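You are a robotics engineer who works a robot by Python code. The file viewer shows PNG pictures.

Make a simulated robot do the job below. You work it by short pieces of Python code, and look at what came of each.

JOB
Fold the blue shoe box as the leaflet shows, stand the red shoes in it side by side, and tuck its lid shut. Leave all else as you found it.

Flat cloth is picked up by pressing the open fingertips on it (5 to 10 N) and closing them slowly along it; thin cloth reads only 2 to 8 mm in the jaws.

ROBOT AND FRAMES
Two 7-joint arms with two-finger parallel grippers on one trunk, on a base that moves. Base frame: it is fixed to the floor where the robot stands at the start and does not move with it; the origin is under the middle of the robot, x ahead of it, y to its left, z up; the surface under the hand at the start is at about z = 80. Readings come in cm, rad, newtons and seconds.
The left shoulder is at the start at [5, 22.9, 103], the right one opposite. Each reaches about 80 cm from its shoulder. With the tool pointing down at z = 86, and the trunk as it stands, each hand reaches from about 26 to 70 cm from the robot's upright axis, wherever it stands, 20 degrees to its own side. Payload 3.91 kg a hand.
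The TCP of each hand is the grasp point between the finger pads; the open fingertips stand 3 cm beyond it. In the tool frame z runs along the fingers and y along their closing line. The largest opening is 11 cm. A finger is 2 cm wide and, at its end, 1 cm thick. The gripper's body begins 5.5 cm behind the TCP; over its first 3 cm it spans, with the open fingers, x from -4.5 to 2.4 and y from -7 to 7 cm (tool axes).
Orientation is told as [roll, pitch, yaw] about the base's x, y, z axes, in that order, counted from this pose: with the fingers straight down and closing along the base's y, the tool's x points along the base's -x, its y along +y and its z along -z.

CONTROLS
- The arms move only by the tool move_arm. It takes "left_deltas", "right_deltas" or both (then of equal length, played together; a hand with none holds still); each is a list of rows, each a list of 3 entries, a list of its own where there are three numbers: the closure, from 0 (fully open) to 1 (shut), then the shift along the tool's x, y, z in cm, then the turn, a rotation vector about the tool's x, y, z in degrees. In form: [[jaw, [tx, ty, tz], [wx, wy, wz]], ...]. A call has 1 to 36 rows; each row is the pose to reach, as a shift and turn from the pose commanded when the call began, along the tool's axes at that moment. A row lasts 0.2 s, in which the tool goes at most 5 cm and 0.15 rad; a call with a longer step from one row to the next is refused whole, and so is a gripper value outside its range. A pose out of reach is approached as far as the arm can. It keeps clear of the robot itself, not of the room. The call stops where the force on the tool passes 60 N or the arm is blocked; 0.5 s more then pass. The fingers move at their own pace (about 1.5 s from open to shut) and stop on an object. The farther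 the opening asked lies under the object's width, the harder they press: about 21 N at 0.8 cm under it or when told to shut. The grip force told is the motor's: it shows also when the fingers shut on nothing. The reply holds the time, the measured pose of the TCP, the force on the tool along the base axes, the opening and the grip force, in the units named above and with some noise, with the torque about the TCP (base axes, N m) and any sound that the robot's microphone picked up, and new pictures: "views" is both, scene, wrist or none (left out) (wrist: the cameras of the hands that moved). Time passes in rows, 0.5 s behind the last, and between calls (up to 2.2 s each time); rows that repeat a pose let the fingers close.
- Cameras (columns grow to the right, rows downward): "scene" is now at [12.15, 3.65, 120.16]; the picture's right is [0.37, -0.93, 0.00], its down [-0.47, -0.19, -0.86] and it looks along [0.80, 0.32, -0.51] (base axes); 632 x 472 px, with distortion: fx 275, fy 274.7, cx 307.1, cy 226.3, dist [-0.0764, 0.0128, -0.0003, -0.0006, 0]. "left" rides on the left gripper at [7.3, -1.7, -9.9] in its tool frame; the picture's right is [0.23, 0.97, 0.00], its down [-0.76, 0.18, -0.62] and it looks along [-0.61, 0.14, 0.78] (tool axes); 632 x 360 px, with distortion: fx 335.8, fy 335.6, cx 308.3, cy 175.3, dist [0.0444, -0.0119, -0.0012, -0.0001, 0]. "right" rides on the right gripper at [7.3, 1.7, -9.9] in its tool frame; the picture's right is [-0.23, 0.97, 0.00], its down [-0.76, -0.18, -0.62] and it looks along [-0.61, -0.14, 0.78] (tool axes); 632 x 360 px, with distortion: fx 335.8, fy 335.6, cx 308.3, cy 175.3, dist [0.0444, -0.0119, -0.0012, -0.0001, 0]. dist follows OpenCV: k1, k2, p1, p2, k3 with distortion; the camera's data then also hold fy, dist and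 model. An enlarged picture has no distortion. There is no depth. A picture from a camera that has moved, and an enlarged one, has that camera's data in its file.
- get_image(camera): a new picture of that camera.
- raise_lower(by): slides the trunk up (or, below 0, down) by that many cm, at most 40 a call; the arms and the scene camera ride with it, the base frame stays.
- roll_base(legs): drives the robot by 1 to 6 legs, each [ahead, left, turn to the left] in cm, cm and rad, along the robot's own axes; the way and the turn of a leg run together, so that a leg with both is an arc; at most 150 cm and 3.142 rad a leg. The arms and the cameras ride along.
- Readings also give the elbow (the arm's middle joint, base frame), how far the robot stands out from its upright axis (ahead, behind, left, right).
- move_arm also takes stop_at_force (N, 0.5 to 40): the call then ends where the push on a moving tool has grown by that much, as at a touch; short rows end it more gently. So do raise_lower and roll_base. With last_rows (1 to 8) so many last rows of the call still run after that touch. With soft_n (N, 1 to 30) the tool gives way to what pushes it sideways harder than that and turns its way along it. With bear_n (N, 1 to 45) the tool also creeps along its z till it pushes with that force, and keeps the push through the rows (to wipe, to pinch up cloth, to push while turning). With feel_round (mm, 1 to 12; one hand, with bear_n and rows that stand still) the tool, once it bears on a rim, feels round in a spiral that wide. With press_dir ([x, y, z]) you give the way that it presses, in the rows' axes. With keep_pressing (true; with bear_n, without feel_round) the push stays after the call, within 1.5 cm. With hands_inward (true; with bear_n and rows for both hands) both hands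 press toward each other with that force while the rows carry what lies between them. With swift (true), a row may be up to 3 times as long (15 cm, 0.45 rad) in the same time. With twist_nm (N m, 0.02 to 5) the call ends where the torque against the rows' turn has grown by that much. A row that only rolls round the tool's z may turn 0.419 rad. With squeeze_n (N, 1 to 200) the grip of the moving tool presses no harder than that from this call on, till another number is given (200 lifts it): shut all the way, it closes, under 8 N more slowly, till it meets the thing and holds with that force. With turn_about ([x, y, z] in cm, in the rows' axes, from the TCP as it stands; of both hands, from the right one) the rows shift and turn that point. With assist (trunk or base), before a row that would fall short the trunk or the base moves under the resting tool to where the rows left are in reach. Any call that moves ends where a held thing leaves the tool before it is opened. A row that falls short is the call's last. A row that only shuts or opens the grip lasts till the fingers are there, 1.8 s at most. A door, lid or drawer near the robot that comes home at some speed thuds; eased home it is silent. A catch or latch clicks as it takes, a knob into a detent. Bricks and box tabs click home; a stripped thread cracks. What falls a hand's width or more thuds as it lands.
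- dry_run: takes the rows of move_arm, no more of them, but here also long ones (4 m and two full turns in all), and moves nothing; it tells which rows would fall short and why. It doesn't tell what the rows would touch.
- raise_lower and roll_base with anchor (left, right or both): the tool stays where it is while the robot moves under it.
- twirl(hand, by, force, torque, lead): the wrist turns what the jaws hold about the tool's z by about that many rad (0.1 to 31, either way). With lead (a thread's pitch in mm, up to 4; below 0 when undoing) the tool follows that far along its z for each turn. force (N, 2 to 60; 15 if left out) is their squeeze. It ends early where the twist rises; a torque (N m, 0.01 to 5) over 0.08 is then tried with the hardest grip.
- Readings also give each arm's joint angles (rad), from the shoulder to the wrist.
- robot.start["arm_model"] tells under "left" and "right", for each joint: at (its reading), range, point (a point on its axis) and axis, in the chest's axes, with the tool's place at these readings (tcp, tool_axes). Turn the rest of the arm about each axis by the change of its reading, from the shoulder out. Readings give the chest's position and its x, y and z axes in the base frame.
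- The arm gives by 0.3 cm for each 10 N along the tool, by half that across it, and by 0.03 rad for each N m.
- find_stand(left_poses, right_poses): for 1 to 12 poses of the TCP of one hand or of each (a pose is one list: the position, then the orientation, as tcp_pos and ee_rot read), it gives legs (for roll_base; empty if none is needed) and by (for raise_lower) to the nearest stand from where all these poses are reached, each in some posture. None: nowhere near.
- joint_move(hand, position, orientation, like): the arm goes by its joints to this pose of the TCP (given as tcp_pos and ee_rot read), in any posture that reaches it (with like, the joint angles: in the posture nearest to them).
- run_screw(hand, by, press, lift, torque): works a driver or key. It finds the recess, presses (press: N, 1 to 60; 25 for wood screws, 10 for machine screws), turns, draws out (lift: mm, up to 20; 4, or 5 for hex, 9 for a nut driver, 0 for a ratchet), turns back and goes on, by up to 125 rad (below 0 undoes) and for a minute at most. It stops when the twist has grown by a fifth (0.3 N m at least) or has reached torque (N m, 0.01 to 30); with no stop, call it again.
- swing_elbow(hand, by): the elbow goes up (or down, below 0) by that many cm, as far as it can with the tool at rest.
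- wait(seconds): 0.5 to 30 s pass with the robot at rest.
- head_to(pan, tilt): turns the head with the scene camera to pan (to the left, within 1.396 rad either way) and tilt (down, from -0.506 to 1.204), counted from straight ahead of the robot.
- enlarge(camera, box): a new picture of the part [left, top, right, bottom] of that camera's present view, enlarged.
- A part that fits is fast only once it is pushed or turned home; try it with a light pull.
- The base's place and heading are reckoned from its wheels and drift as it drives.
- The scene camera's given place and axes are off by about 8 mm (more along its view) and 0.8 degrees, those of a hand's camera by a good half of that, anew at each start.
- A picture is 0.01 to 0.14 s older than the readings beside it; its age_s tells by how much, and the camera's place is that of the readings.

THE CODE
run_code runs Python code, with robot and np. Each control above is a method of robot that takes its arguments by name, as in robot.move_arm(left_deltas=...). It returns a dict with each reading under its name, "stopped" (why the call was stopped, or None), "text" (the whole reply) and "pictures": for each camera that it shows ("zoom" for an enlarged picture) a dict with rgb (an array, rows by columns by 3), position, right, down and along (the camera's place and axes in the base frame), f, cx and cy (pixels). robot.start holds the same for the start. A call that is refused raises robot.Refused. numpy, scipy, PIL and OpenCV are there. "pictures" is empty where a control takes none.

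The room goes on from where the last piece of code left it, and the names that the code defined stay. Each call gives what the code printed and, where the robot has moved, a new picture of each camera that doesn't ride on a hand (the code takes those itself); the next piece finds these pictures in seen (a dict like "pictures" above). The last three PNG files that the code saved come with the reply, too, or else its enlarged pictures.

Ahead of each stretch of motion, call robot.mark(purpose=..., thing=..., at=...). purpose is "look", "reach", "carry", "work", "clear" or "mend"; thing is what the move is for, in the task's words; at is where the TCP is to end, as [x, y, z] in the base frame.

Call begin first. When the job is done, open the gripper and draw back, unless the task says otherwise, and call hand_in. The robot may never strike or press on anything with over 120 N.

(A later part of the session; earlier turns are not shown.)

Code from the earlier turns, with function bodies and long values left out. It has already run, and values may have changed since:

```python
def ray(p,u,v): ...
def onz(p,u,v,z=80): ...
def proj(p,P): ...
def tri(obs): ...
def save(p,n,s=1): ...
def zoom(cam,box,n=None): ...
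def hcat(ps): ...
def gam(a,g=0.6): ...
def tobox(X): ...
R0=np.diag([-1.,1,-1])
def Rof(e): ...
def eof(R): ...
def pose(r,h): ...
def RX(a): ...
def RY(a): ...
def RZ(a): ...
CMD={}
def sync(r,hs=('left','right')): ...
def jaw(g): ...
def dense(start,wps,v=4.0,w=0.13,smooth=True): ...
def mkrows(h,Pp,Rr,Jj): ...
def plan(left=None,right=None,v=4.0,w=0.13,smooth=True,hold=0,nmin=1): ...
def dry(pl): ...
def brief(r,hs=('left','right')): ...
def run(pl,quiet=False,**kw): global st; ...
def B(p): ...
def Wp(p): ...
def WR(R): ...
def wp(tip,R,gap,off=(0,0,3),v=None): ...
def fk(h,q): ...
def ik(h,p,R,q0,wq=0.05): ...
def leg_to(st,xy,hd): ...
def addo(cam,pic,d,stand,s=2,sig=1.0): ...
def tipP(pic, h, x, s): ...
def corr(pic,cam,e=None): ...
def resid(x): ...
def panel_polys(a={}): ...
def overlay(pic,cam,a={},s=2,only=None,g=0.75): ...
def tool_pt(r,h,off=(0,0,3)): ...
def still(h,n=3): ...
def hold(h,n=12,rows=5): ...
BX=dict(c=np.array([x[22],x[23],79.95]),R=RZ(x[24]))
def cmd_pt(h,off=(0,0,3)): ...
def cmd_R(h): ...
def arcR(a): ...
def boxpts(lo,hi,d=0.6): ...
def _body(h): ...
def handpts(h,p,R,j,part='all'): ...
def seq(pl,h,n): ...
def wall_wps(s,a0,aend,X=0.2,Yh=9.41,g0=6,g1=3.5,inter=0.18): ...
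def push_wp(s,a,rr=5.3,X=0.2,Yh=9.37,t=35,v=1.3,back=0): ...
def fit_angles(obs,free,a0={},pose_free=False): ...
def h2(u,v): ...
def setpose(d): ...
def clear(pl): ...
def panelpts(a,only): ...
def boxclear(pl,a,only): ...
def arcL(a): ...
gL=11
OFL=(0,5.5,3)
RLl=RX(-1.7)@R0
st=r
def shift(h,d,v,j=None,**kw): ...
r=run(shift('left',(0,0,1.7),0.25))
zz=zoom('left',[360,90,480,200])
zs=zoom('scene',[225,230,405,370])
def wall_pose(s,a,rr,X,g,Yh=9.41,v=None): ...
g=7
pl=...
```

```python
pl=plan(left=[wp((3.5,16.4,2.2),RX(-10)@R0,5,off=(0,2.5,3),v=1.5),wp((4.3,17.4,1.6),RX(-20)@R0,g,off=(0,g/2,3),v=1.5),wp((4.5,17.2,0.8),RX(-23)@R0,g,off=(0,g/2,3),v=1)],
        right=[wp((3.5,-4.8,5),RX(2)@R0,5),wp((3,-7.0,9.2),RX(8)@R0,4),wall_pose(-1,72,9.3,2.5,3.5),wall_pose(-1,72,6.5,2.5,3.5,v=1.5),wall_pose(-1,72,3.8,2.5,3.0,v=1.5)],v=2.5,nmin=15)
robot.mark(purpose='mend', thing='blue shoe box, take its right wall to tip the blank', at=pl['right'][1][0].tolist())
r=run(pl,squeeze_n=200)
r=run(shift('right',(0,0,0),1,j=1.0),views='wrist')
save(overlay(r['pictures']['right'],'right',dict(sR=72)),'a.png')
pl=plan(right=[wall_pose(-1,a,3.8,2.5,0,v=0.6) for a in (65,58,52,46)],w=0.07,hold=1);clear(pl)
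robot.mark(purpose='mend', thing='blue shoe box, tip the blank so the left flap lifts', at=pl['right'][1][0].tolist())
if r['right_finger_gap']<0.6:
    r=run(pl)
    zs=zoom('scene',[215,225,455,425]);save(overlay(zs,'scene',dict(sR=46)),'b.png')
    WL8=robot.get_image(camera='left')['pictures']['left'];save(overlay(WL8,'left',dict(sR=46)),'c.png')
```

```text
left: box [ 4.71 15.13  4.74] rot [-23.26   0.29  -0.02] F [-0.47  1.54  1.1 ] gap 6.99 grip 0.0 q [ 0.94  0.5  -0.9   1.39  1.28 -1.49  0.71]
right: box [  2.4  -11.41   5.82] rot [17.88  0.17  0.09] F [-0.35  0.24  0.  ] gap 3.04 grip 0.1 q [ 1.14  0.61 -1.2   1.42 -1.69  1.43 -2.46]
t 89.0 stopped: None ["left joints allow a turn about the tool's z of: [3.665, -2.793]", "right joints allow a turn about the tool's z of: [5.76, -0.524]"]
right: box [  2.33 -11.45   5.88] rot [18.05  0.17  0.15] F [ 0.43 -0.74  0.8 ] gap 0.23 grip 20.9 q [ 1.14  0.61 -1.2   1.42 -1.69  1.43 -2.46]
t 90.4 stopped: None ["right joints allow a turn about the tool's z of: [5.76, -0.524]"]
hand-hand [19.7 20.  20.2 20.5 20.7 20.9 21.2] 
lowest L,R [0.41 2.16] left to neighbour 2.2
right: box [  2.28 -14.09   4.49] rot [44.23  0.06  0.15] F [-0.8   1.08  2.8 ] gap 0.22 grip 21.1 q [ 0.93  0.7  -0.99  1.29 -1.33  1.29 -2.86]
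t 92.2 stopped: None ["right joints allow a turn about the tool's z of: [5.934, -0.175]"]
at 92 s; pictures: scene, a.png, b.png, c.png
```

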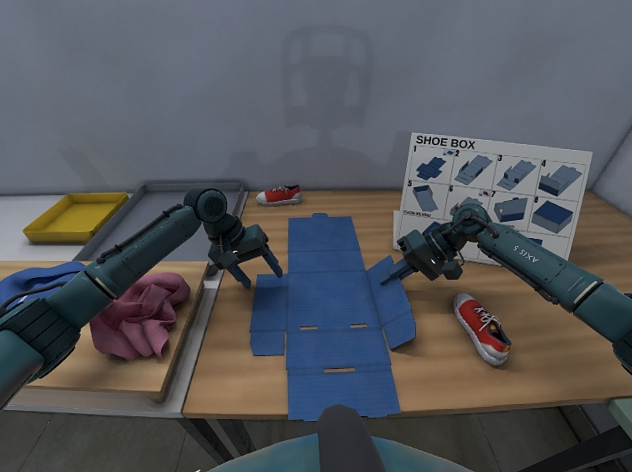

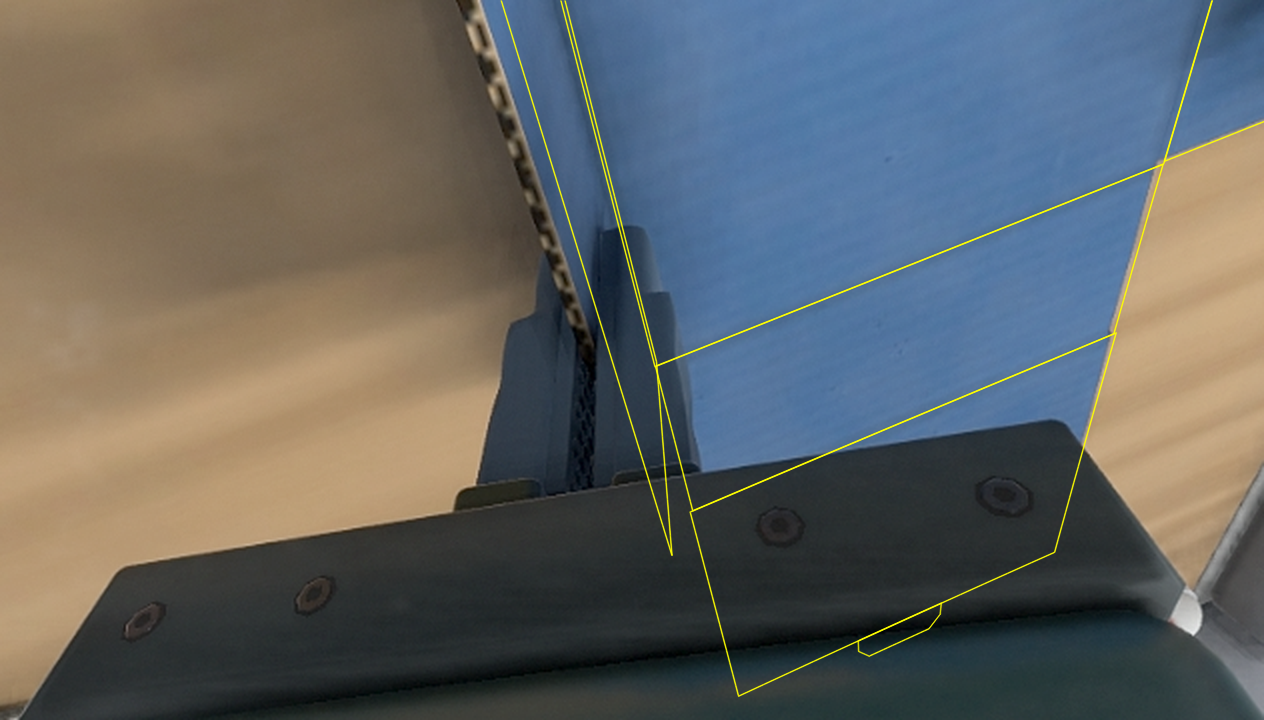

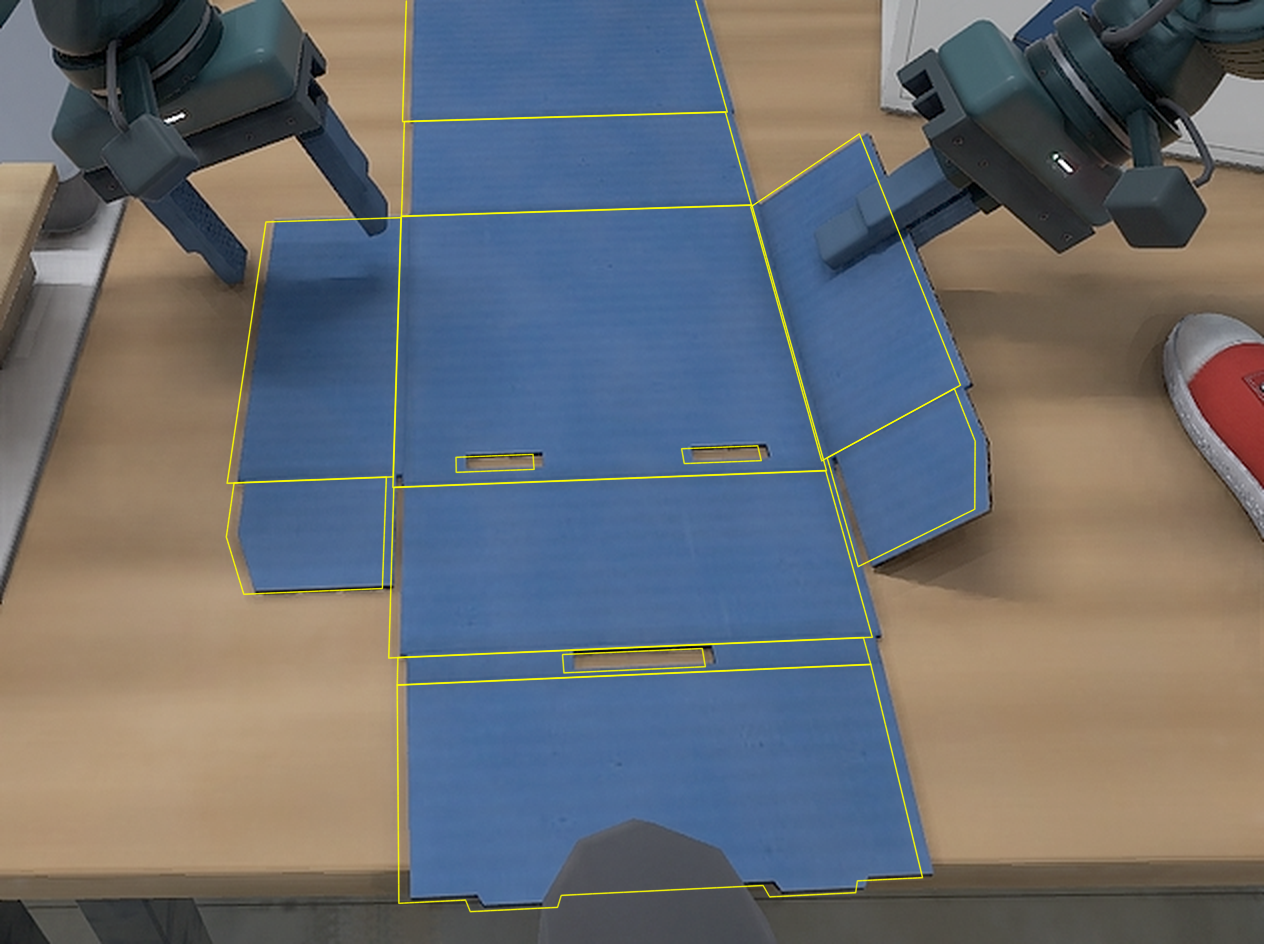

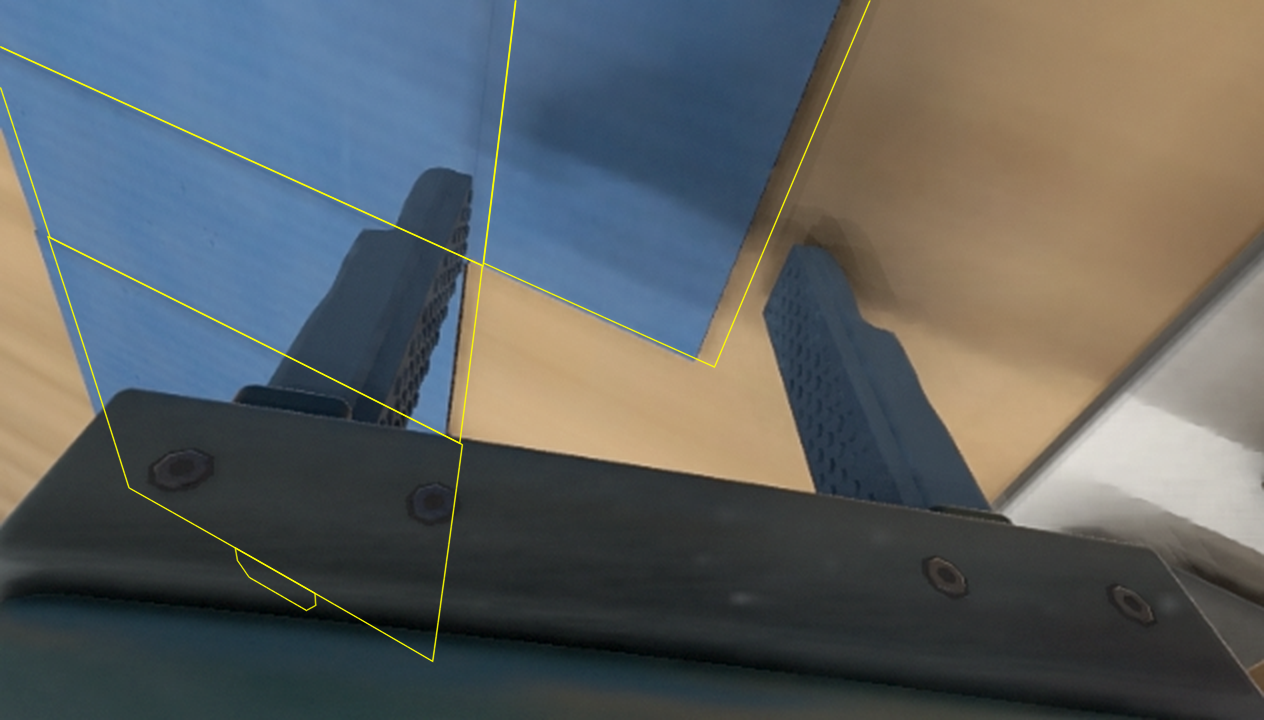

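```python
print(BX['R'].T@np.array(st['right_moment']))
pl=shift('right',(0,0,4.5),1.0,hold=2);dry(pl)
robot.mark(purpose='mend', thing='blue shoe box, tip the blank so the left flap lifts', at=pl['right'][1][0].tolist())
r=run(pl);print(BX['R'].T@np.array(r['right_moment']))
zs=zoom('scene',[215,205,455,425]);save(overlay(zs,'scene',dict(sR=46)),'b.png')
WL8=robot.get_image(camera='left')['pictures']['left'];save(overlay(WL8,'left',dict(sR=46)),'c.png')
```

```text
[ 0.2   0.03 -0.02]
7 rows: every row is in reach
right: box [  2.34 -14.13   8.93] rot [43.66 -0.    0.09] F [-0.99 -0.17 -1.4 ] gap 0.22 grip 21.1 q [ 0.99  0.73 -0.97  1.36 -1.32  1.34 -2.77]
t 93.8 stopped: None ["right joints allow a turn about the tool's z of: [5.934, -0.175]"]
[-0.04  0.01  0.06]
at 94 s; pictures: scene, b.png, c.png
```

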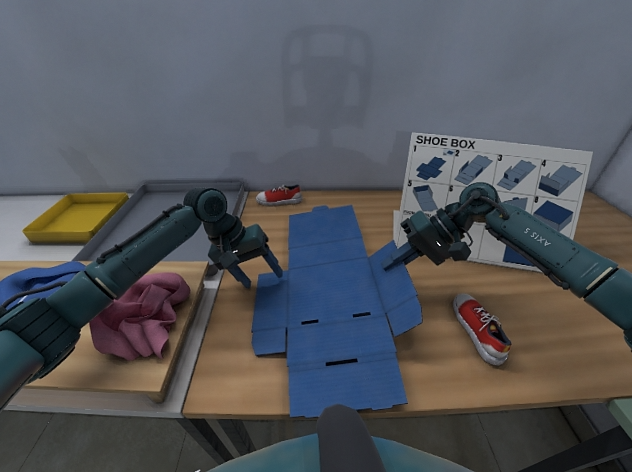

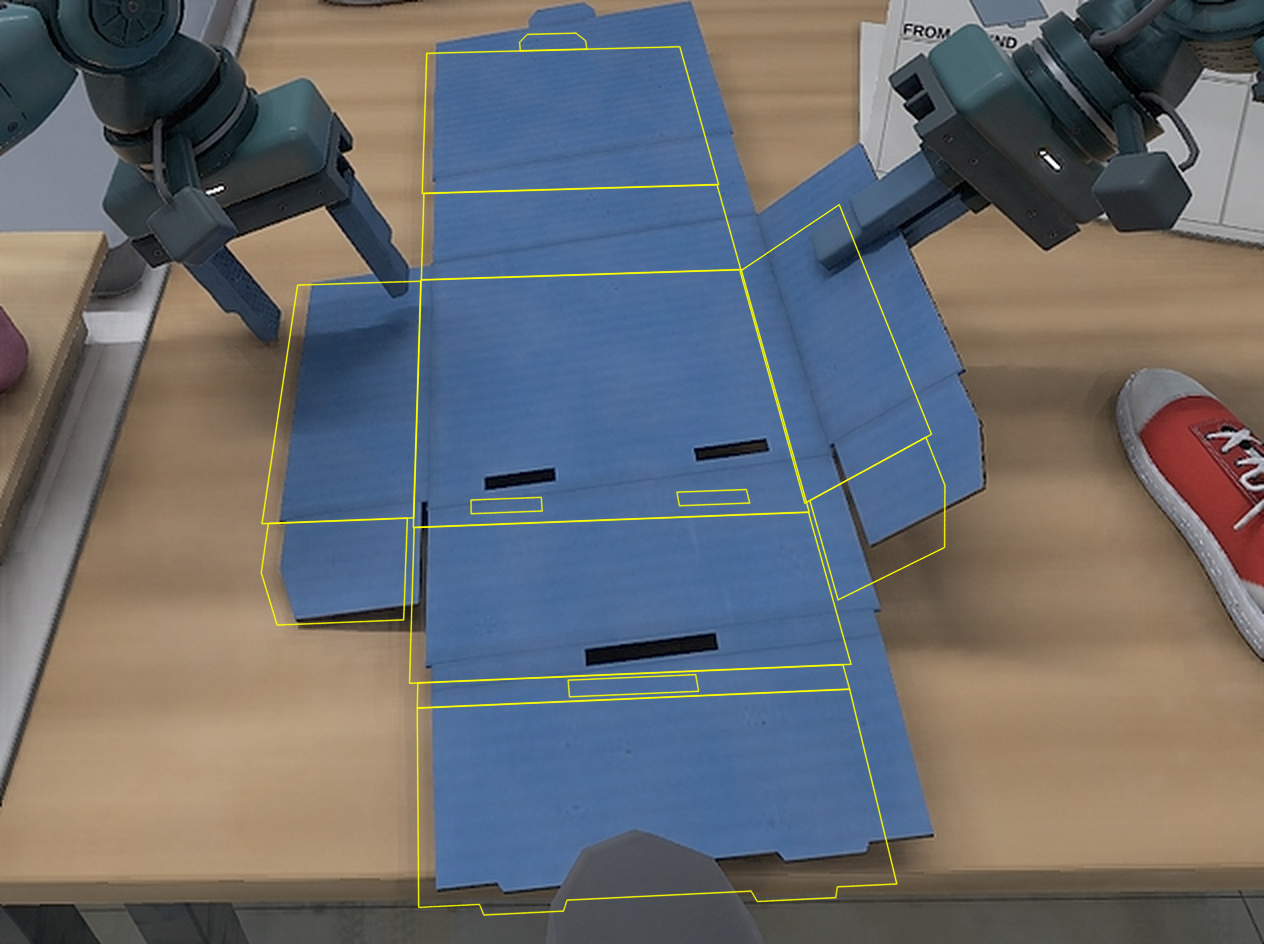

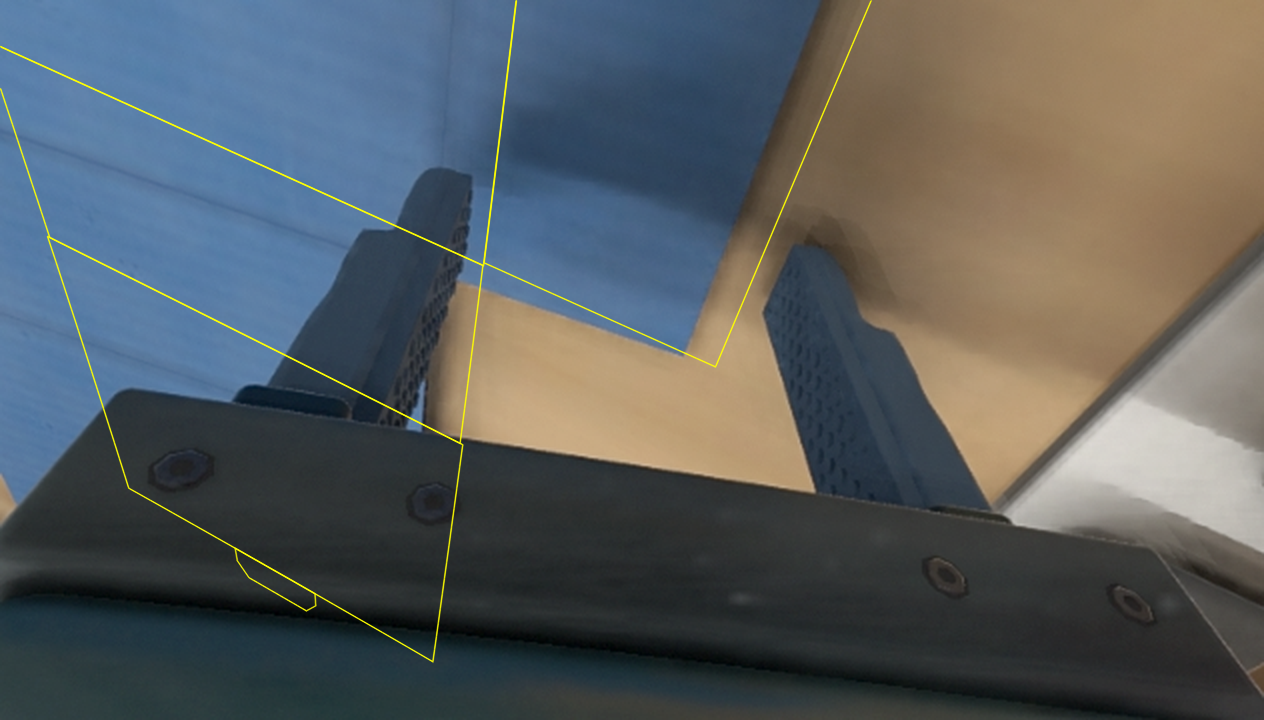

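```python
RP=RX(-20)@R0
pl=plan(left=[wp((4,15.6,2.2),RX(-22)@R0,4,off=(0,2,3),v=1.2),wp((3,12.3,2.2),RP,0,v=1.2),wp((3,12.0,1.5),RP,0,v=.8)],hold=1);clear(pl)
robot.mark(purpose='work', thing='blue shoe box, pin the left flap and bend its crease', at=wp((3,12,0.55),RP,0)[0].tolist())
r=run(pl)
r=run(plan(left=[wp((3,12.0,0.0),RP,0,v=.3)]),stop_at_force=4);print(tool_pt(r,'left'))
r=hold('left',6,3)
tR=tool_pt(r,'right');print(tR)
ar=np.radians(46.3);C0=tR[1:]-3.8*np.array([-np.cos(ar),np.sin(ar)]);ph0=np.arcsin((C0[1]-.12)/18.82);Lc=np.array([C0[0]+18.82*np.cos(ph0),.12]);print(C0,np.degrees(ph0),Lc)
def swing(ph,al,v=1.5,Lc_=None):
    L_=Lc if Lc_ is None else Lc_
    C=L_+18.82*np.array([-np.cos(np.radians(ph)),np.sin(np.radians(ph))]);a=ph+al;t=C+3.8*np.array([-np.cos(np.radians(a)),np.sin(np.radians(a))])
    return wp((tR[0],t[0],t[1]),RX(90-a)@R0,0,v=v)
pl=plan(right=[swing(ph,al) for ph,al in [(20,36),(28,42),(36,48),(44,53),(52,56)]],hold=1);clear(pl);dry(pl)
zs=zoom('scene',[215,205,455,425]);save(overlay(zs,'scene',dict(sR=46)),'b.png')
```

```text
hand-hand [22.1 22.6 22.9 22.7 22.  21.6] 
lowest L,R [1.16 6.66] left to neighbour 2.9
left: box [ 3.13 13.05  4.05] rot [-20.57   0.11   0.09] F [-0.57 -0.2   0.2 ] gap 0.0 grip 16.0 q [ 0.93  0.47 -0.95  1.45  1.22 -1.5   0.8 ]
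t 95.5 stopped: None ["left joints allow a turn about the tool's z of: [3.84, -2.793]"]
left: box [ 3.15 12.96  3.82] rot [-20.57   0.11   0.09] F [0.67 0.22 2.5 ] gap 0.0 grip 15.6 q [ 0.93  0.47 -0.95  1.44  1.22 -1.5   0.8 ]
t 96.8 stopped: stopped in row 4 (left hand): the force on the tool changed by as much as was asked; the commanded pose now lies on the row's line, as far along as the tool got ["left joints allow a turn about the tool's z of: [3.84, -2.967]", "stopped in row 4 (left hand): the force on the tool changed by as much as was asked; the commanded pose now lies on the row's line, as far along as the tool got"]
[ 3.14 11.9   1.01]
left: box [ 3.31 12.97  3.75] rot [-20.57   0.11   0.09] F [-0.81  0.57  5.  ] gap 0.0 grip 15.4 q [ 0.93  0.47 -0.95  1.44  1.21 -1.49  0.8 ]
t 97.6 stopped: None ["left joints allow a turn about the tool's z of: [3.84, -2.967]"]
[  2.31 -12.04   6.71]
[-9.41  3.96] 11.780528116490366 [9.01 0.12]
hand-hand [20.8 20.2 19.5 18.8 18.2 17.5 16.8 16.1 15.  13.4 11.8 10.2  8.6] 
lowest L,R [0.59 7.8 ] left to neighbour 3.9
14 rows: every row is in reach
at 98 s; pictures: scene, b.png
```

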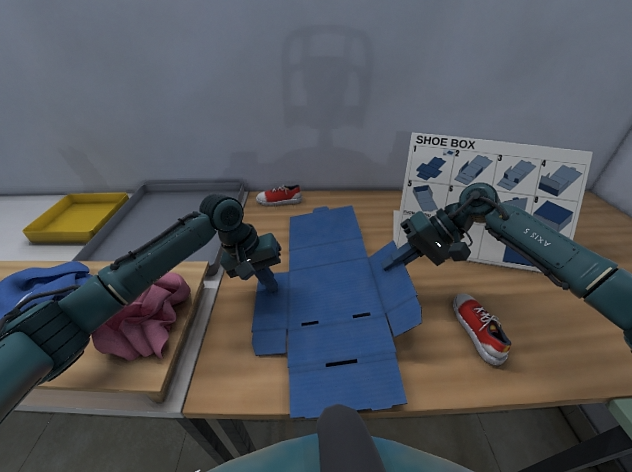

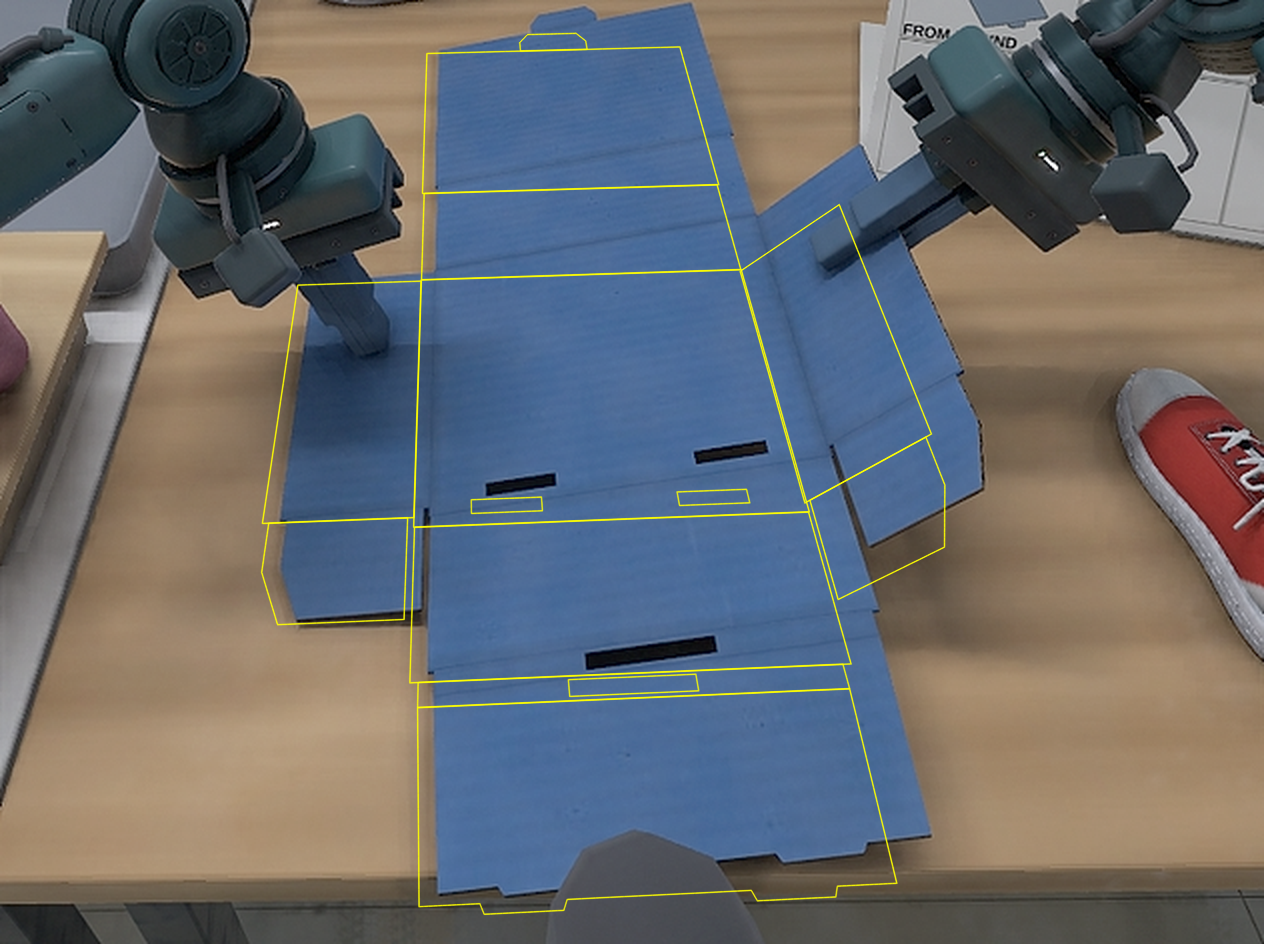

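```python
r=hold('left',10,4);print(tool_pt(r,'left'))
pl=plan(right=[swing(ph,al) for ph,al in [(18,36),(25,42),(32,48),(40,54)]],hold=1)
robot.mark(purpose='work', thing='blue shoe box, bend the left side wall crease', at=pl['right'][1][0].tolist())
r=run(pl);brief(r,('left',));print(BX['R'].T@np.array(r['right_moment']),BX['R'].T@np.array(r['left_moment']))
zs=zoom('scene',[195,155,455,425]);save(overlay(zs,'scene',dict(sR=46),only=['sL','eL']),'b.png')
```

```text
left: box [ 3.23 12.93  3.58] rot [-20.74   0.     0.03] F [-1.04 -0.99  8.6 ] gap 0.0 grip 15.2 q [ 0.92  0.47 -0.95  1.43  1.21 -1.49  0.79]
t 98.6 stopped: None ["left joints allow a turn about the tool's z of: [3.84, -2.967]"]
[ 3.23 11.87  0.77]
right: box [ 2.16 -5.13 18.55] rot [-5.04  0.   -0.66] F [ 4.28 -3.62  2.1 ] gap 0.24 grip 20.2 q [ 1.52  0.32 -1.38  1.36 -1.7   1.81 -2.16]
t 100.7 stopped: None ["right joints allow a turn about the tool's z of: [5.236, -0.698]"]
left: box [ 3.14 12.8   3.38] rot [-20.28   0.06  -0.14] F [-3.82  0.35  9.8 ] gap 0.0 grip 15.3 q [ 0.92  0.46 -0.95  1.42  1.21 -1.48  0.79]
t 100.7 stopped: None ["right joints allow a turn about the tool's z of: [5.236, -0.698]"]
[-0.28  0.33 -0.18] [ 0.03  0.11 -0.02]
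at 101 s; pictures: scene, b.png
```

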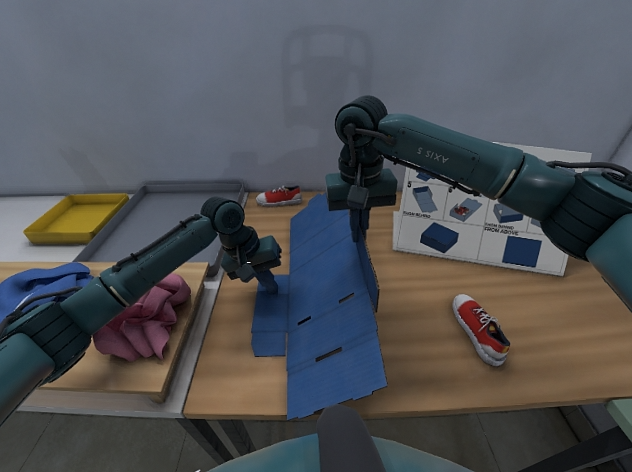

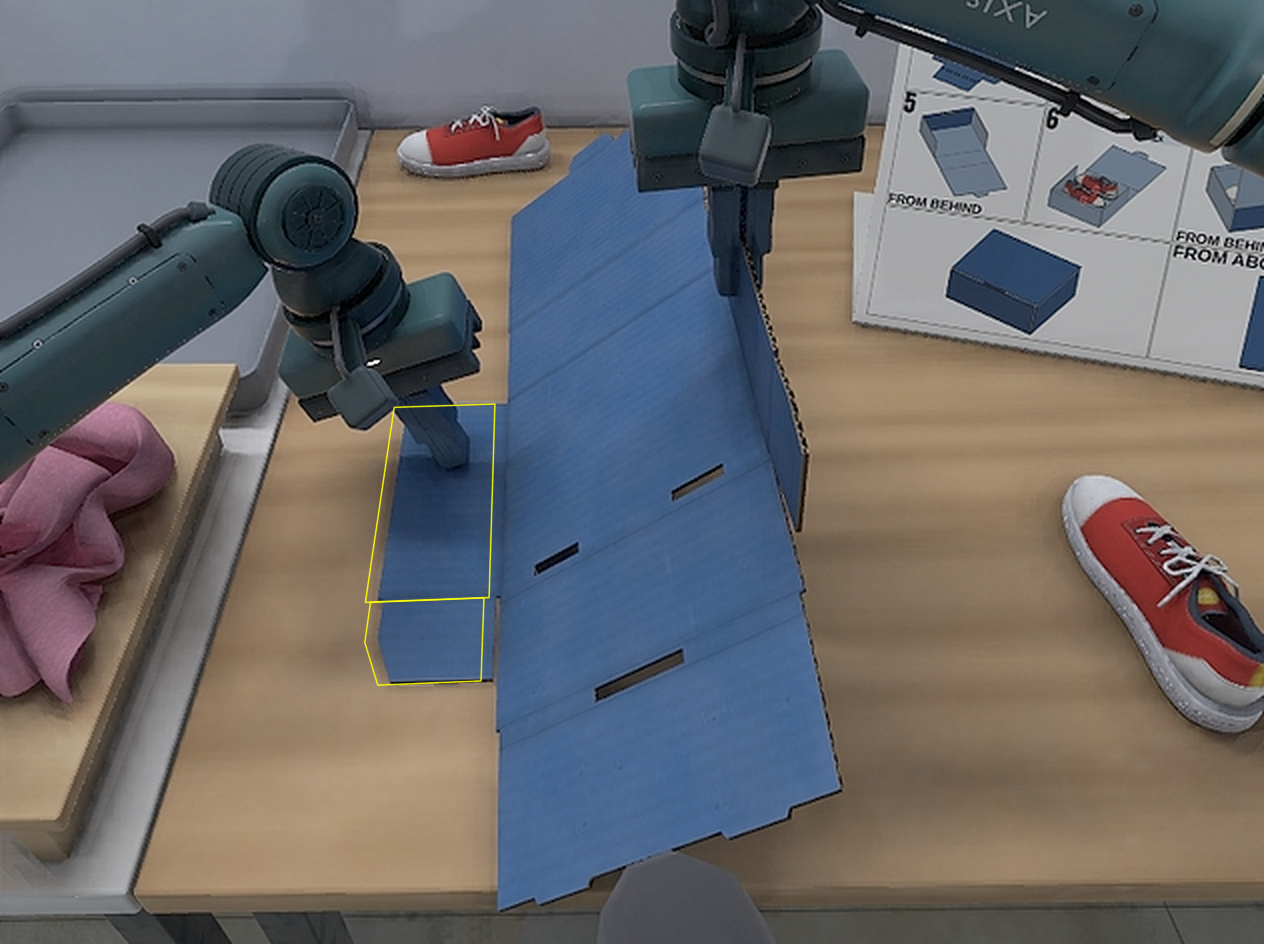

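```python
pl=plan(right=[swing(ph,al) for ph,al in [(46,52),(52,49),(58,46)]]);clear(pl);dry(pl)
robot.mark(purpose='work', thing='blue shoe box, bend the left side wall crease', at=pl['right'][1][0].tolist())
r=run(pl);brief(r,('left',));print(BX['R'].T@np.array(r['right_moment']))
sync(r,('left',))
pl=plan(left=[wp((3.2,12.3,2.8),RP,0,v=1),wp((3.5,14.5,5.5),RP,0,v=1.5),wp((4,17.5,6.5),RP,0,v=1.5)],hold=1);clear(pl)
robot.mark(purpose='clear', thing='blue shoe box, left flap', at=pl['left'][1][0].tolist())
r=run(pl);brief(r,('right',));print(BX['R'].T@np.array(r['right_moment']))
zs=zoom('scene',[195,155,455,425]);save(overlay(zs,'scene',dict(sL=30),only=['sL','eL']),'b.png')
```

```text
hand-hand [12.8 11.7 10.6  9.6  8.4] 
lowest L,R [ 0.42 16.74] left to neighbour 3.9
5 rows: every row is in reach
right: box [ 2.22  0.66 22.23] rot [-15.13   0.17  -0.48] F [ 3.03 -3.43  3.9 ] gap 0.24 grip 21.2 q [ 1.77  0.05 -1.65  1.13 -1.49  1.82 -2.13]
t 102.1 stopped: None ["right joints allow a turn about the tool's z of: [5.061, -0.873]"]
left: box [ 3.14 12.8   3.39] rot [-20.17  -0.06  -0.14] F [-3.33  1.04  8.7 ] gap 0.0 grip 15.4 q [ 0.93  0.46 -0.95  1.43  1.21 -1.49  0.79]
t 102.1 stopped: None ["right joints allow a turn about the tool's z of: [5.061, -0.873]"]
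[-0.3   0.28 -0.2 ]
hand-hand [ 8.   7.9  8.1  8.7  9.6 10.6 11.7] 
lowest L,R [ 1.12 19.53] left to neighbour 1.8
left: box [ 3.93 18.81  8.81] rot [-20.28   0.11   0.03] F [ 0.2   0.03 -0.3 ] gap 0.0 grip 15.9 q [ 0.98  0.59 -0.86  1.49  1.31 -1.61  0.74]
t 103.8 stopped: None ["left joints allow a turn about the tool's z of: [3.665, -2.269]"]
right: box [ 2.14  0.97 21.99] rot [-14.21   0.06   0.03] F [-0.13  0.18 -0.2 ] gap 0.21 grip 21.2 q [ 1.77  0.06 -1.65  1.15 -1.49  1.81 -2.13]
t 103.8 stopped: None ["left joints allow a turn about the tool's z of: [3.665, -2.269]"]
[-0.03 -0.01 -0.03]
at 104 s; pictures: scene, b.png
```

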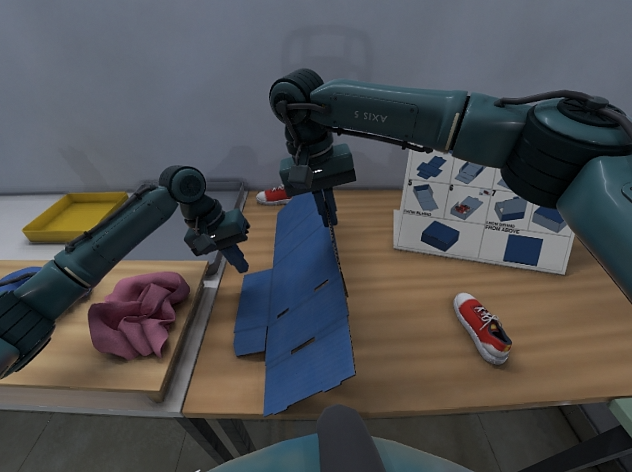

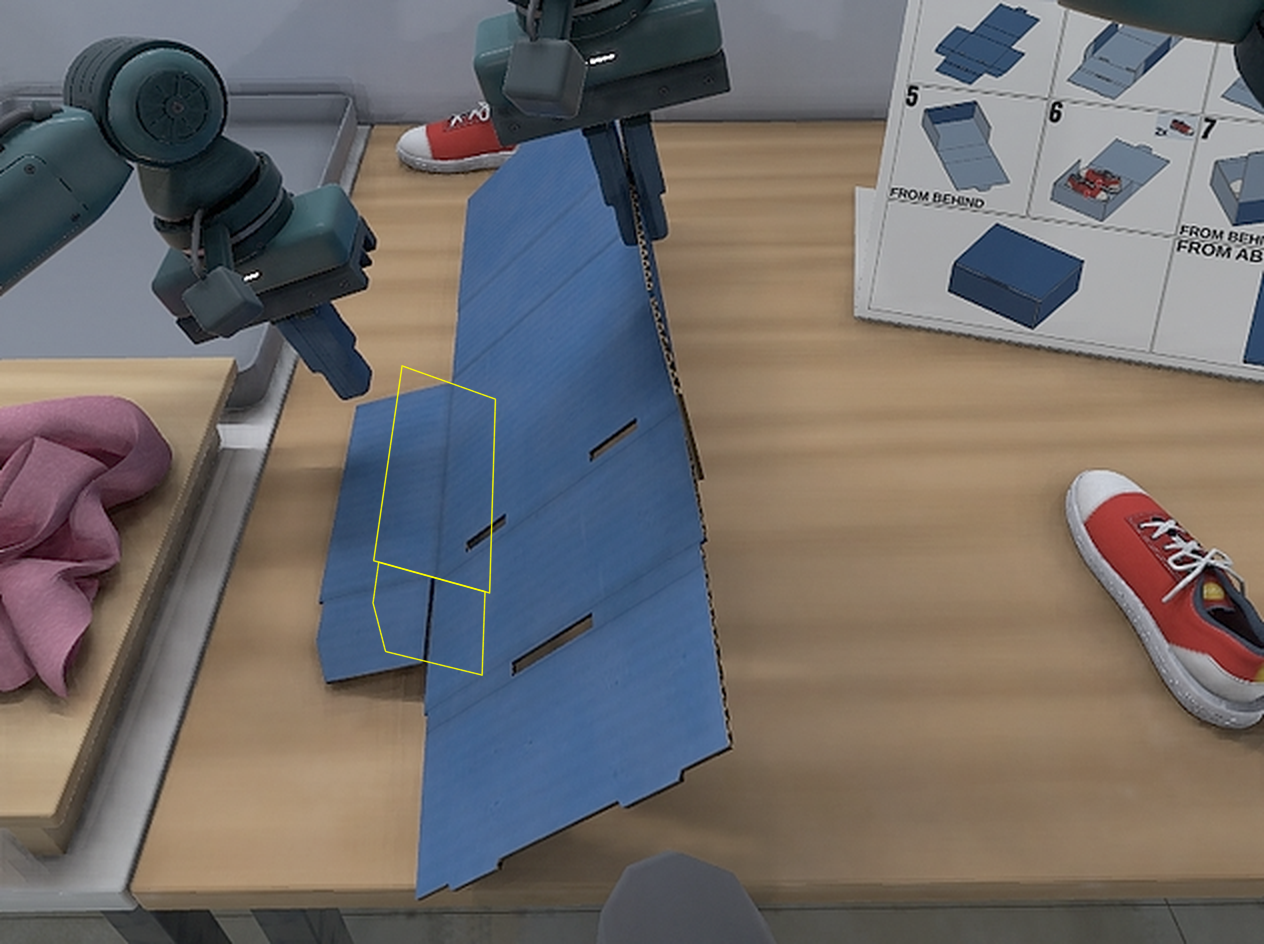

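```python
Lc2=np.array([9.2,.16])
pl=plan(right=[swing(ph,a-ph,v=2.0,Lc_=Lc2) for ph,a in [(45,105),(32,106),(20,108),(10,110),(4,112)]]+[swing(0,113,v=.8,Lc_=Lc2)],hold=1);clear(pl);dry(pl)
robot.mark(purpose='carry', thing='blue shoe box, lay its floor flat again', at=pl['right'][1][0].tolist())
r=run(pl);print(BX['R'].T@np.array(r['right_moment']))
zs=zoom('scene',[215,205,455,425]);save(overlay(zs,'scene',dict(sL=27,sR=113)),'b.png')
```

```text
hand-hand [12.5 13.3 13.9 14.4 14.7 14.7 14.5 13.8 12.6 11.9 11.5] 
lowest L,R [6.16 3.27] left to neighbour 1.8
12 rows: every row is in reach
right: box [ 2.09 -6.83  5.82] rot [-22.92   0.11  -0.14] F [-0.81 -0.04 -0.5 ] gap 0.21 grip 20.8 q [ 1.54  0.18 -1.85  1.25 -1.71  1.63 -2.1 ]
t 106.3 stopped: None ["right joints allow a turn about the tool's z of: [5.236, -0.873]"]
[ 0.06 -0.03 -0.04]
at 106 s; pictures: scene, b.png
```

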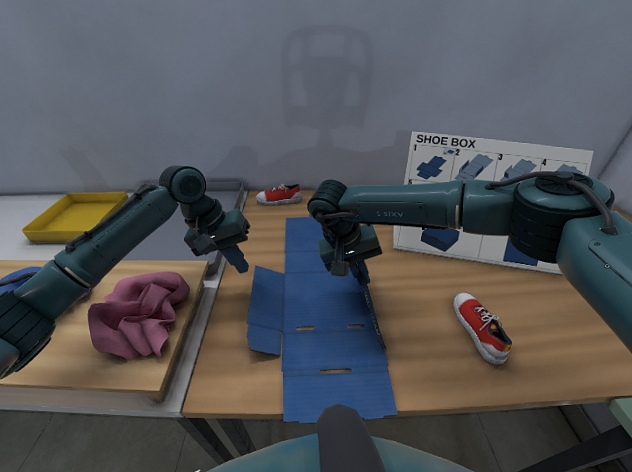

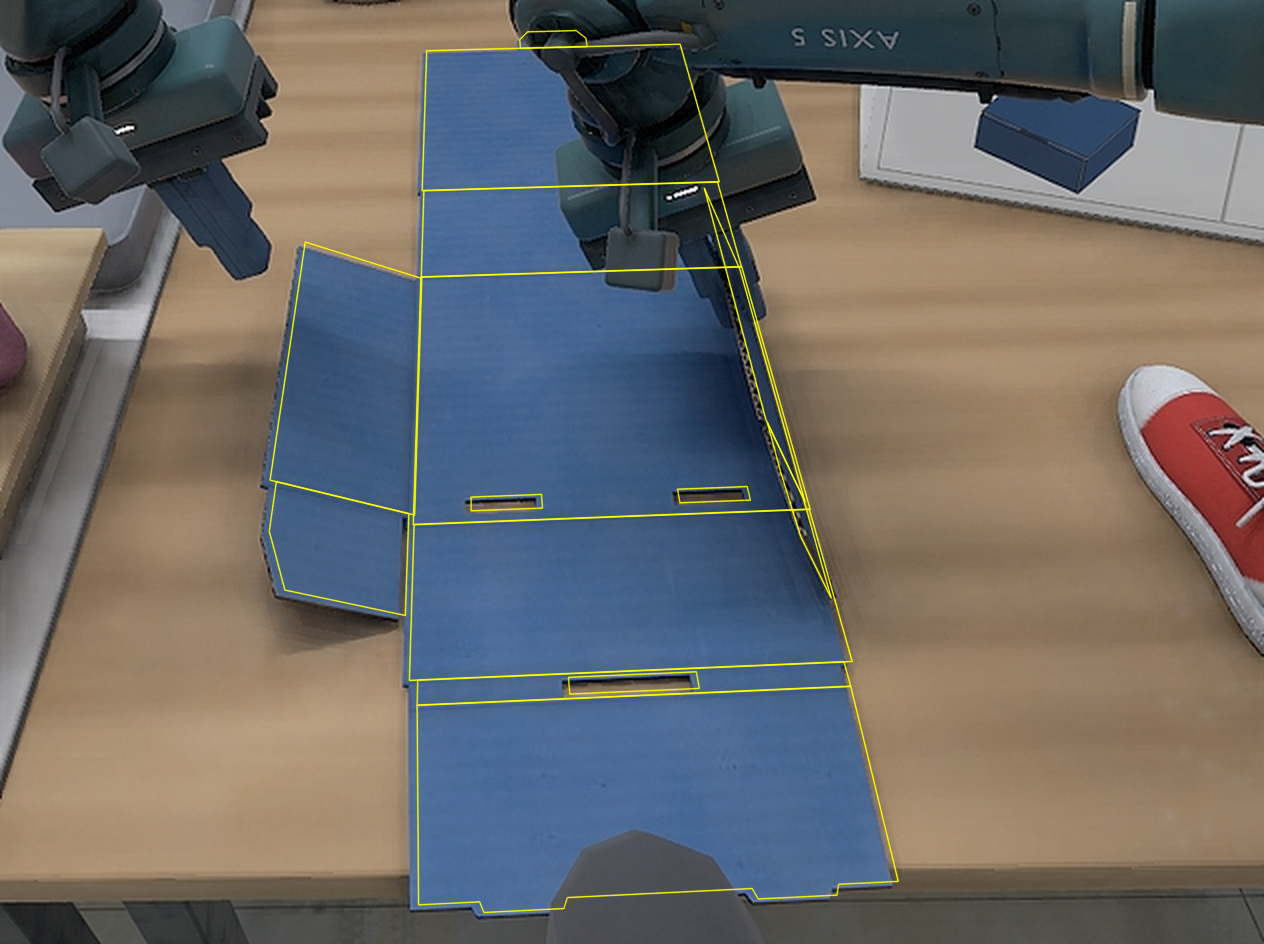

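```python
ob=[(zs,'scene',k,i,h2(*uv)) for k,i,uv in [('sL',2,(300,246)),('sL',3,(263,486)),('eL',2,(276,594)),('eL',1,(397,618)),('f',2,(403,685)),('i',10,(410,909)),('i',1,(892,884)),('slotL',1,(466,499))]]
d,e=fit_angles(ob,['sL'],dict(sL=26),True);print(d,e);setpose(d[1:])
g=6
pl=plan(left=[wp((3.5,17.6,3.5),RX(-22)@R0,5,off=(0,2.5,3),v=1.5),wp((3,16.5,1.8),RX(-28)@R0,g,off=(0,g/2,3),v=1.5)],
        right=[wall_pose(-1,100,3.9,2.2,0.3,v=1),wall_pose(-1,84,4.2,2.2,2.5,v=1),wall_pose(-1,78,7.0,2.4,4,v=2),wp((3,-10.3,9.6),RX(9)@R0,4.5),wp((4,-5.6,8.6),RX(3)@R0,5),wp((4.5,-4.8,5),R0,5),wp((4.5,-4.8,1.1),R0,5)],v=2.5,hold=1)
clear(pl);boxclear({'left':pl['left']},dict(sL=d[0]),['sL','eL']);dry(pl)
```

```text
[25.32 -0.13  0.26 -0.01] 0.8327837004358116
box at [69.54  8.63 79.95] -9.894002394158619
hand-hand [14.4 16.7 18.7 20.4 21.6 21.5 20.1 16.8 14.1 12.6 11.6 10.8] 
lowest L,R [1.33 1.1 ] left to neighbour 1.1
left to ['sL', 'eL'] [3.3 3.2 3.  2.7 2.5 2.2 2.  1.8 1.7 1.4 1.3 1.3]
13 rows: every row is in reach
at 106 s; pictures: scene
```

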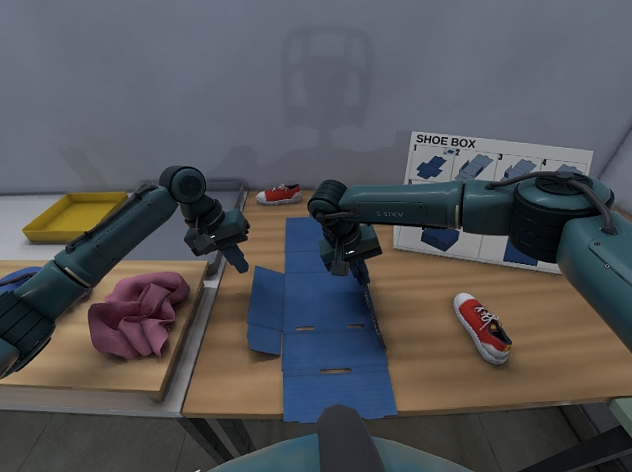

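```python
pl=plan(left=[wp((4,17.4,3.8),RX(-20)@R0,5,off=(0,2.5,3),v=1.5),wp((4,16.4,1.9),RX(-24)@R0,g,off=(0,g/2,3),v=1.5)],
        right=[wall_pose(-1,100,3.9,2.2,0.3,v=1),wall_pose(-1,84,4.2,2.2,2.5,v=1),wall_pose(-1,75,6.5,2.4,4.5,v=2),wp((3,-10.8,9.6),RX(10)@R0,4.5),wp((4,-5.6,8.8),RX(3)@R0,5),wp((4.5,-4.8,5),R0,5),wp((4.5,-4.8,1.1),R0,5)],v=2.5,hold=1,nmin=17)
clear(pl)
robot.mark(purpose='reach', thing='blue shoe box, its floor and left side wall', at=pl['right'][1][0].tolist())
r=run(pl)
robot.mark(purpose='work', thing='blue shoe box, hold its floor down', at=wp((4.5,-4.8,0.3),R0,5)[0].tolist())
r=run(plan(right=[wp((4.5,-4.8,-0.1),R0,5)],v=0.3),stop_at_force=3)
r=hold('right',14);print(tool_pt(r,'right'))
zs=zoom('scene',[225,230,415,380]);save(overlay(zs,'scene',dict(sR=72,sL=25.3)),'b.png')
def wallL(aend):
    W=[]
    for a,t,ss,v in [(25,27,1.1,.7),(33,32,1.2,.8),(44,35,1.6,1),(55,35,2.1,1)]:
        ar,tr=np.radians(a),np.radians(t);L=7.17-.08;g=6
        y=9.41+L*np.cos(ar)+.11*np.sin(ar)-ss*np.sin(tr);z=.22+L*np.sin(ar)-.11*np.cos(ar)-ss*np.cos(tr)
        W.append(wp((3.5,y,z),RX(-t)@R0,g,off=(0,g/2,3),v=v))
    for i,a in enumerate(np.linspace(55,aend,8)[1:]):
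        ar=np.radians(a);g=max(3.0,6-1.0*(i+1));rr=5.0+0.05*i
        W.append(wp((3.5-0.3*i,9.41+rr*np.cos(ar)+.11*np.sin(ar),.22+rr*np.sin(ar)-.11*np.cos(ar)),RX(-35)@R0,g,off=(0,g/2,3),v=1.1))
    return W
pl=plan(left=wallL(135),smooth=False,hold=2);clear(pl);dry(pl)
```

```text
hand-hand [13.5 15.6 16.9 18.3 19.6 20.7 21.9 21.5 21.1 19.9 17.5 14.9 13.5 12.4 11.6 11.1 10.3] 
lowest L,R [1.49 1.1 ] left to neighbour 1.8
left: box [ 3.96 14.99  5.35] rot [-23.84   0.11   0.04] F [-0.8   1.08  0.2 ] gap 6.04 grip 0.0 q [ 0.92  0.52 -0.89  1.44  1.28 -1.5   0.73]
right: box [ 4.36 -4.69  3.55] rot [-0.06  0.06  0.1 ] F [ 0.2  -0.57  0.6 ] gap 4.99 grip 0.1 q [ 1.45  0.28 -1.74  1.2  -1.61  1.34 -2.26]
t 110.6 stopped: None ["left joints allow a turn about the tool's z of: [3.665, -2.618]", "right joints allow a turn about the tool's z of: [5.236, -0.698]"]
right: box [ 4.38 -4.76  3.37] rot [-0.06  0.06  0.1 ] F [-0.15  0.28  0.3 ] gap 4.99 grip 0.1 q [ 1.45  0.28 -1.74  1.2  -1.61  1.34 -2.26]
t 111.6 stopped: stopped in row 2 (right hand): the force on the tool changed by as much as was asked; the commanded pose now lies on the row's line, as far along as the tool got ["right joints allow a turn about the tool's z of: [5.236, -0.698]", "stopped in row 2 (right hand): the force on the tool changed by as much as was asked; the commanded pose now lies on the row's line, as far along as the tool got"]
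right: box [ 4.38 -4.76  3.35] rot [ 0.06 -0.06  0.1 ] F [-2.99 -2.65 14.7 ] gap 4.97 grip 0.2 q [ 1.44  0.27 -1.74  1.19 -1.61  1.34 -2.26]
t 112.7 stopped: None ["right joints allow a turn about the tool's z of: [5.236, -0.698]"]
[ 4.38 -4.76  0.35]
hand-hand [9.6 9.1 8.5 7.7 6.8 6.2 6.1 5.8 4.9 4.  3.4 3. ] 
lowest L,R [1.62 0.35] left to neighbour 2.4
14 rows: every row is in reach
at 113 s; pictures: scene, b.png
```

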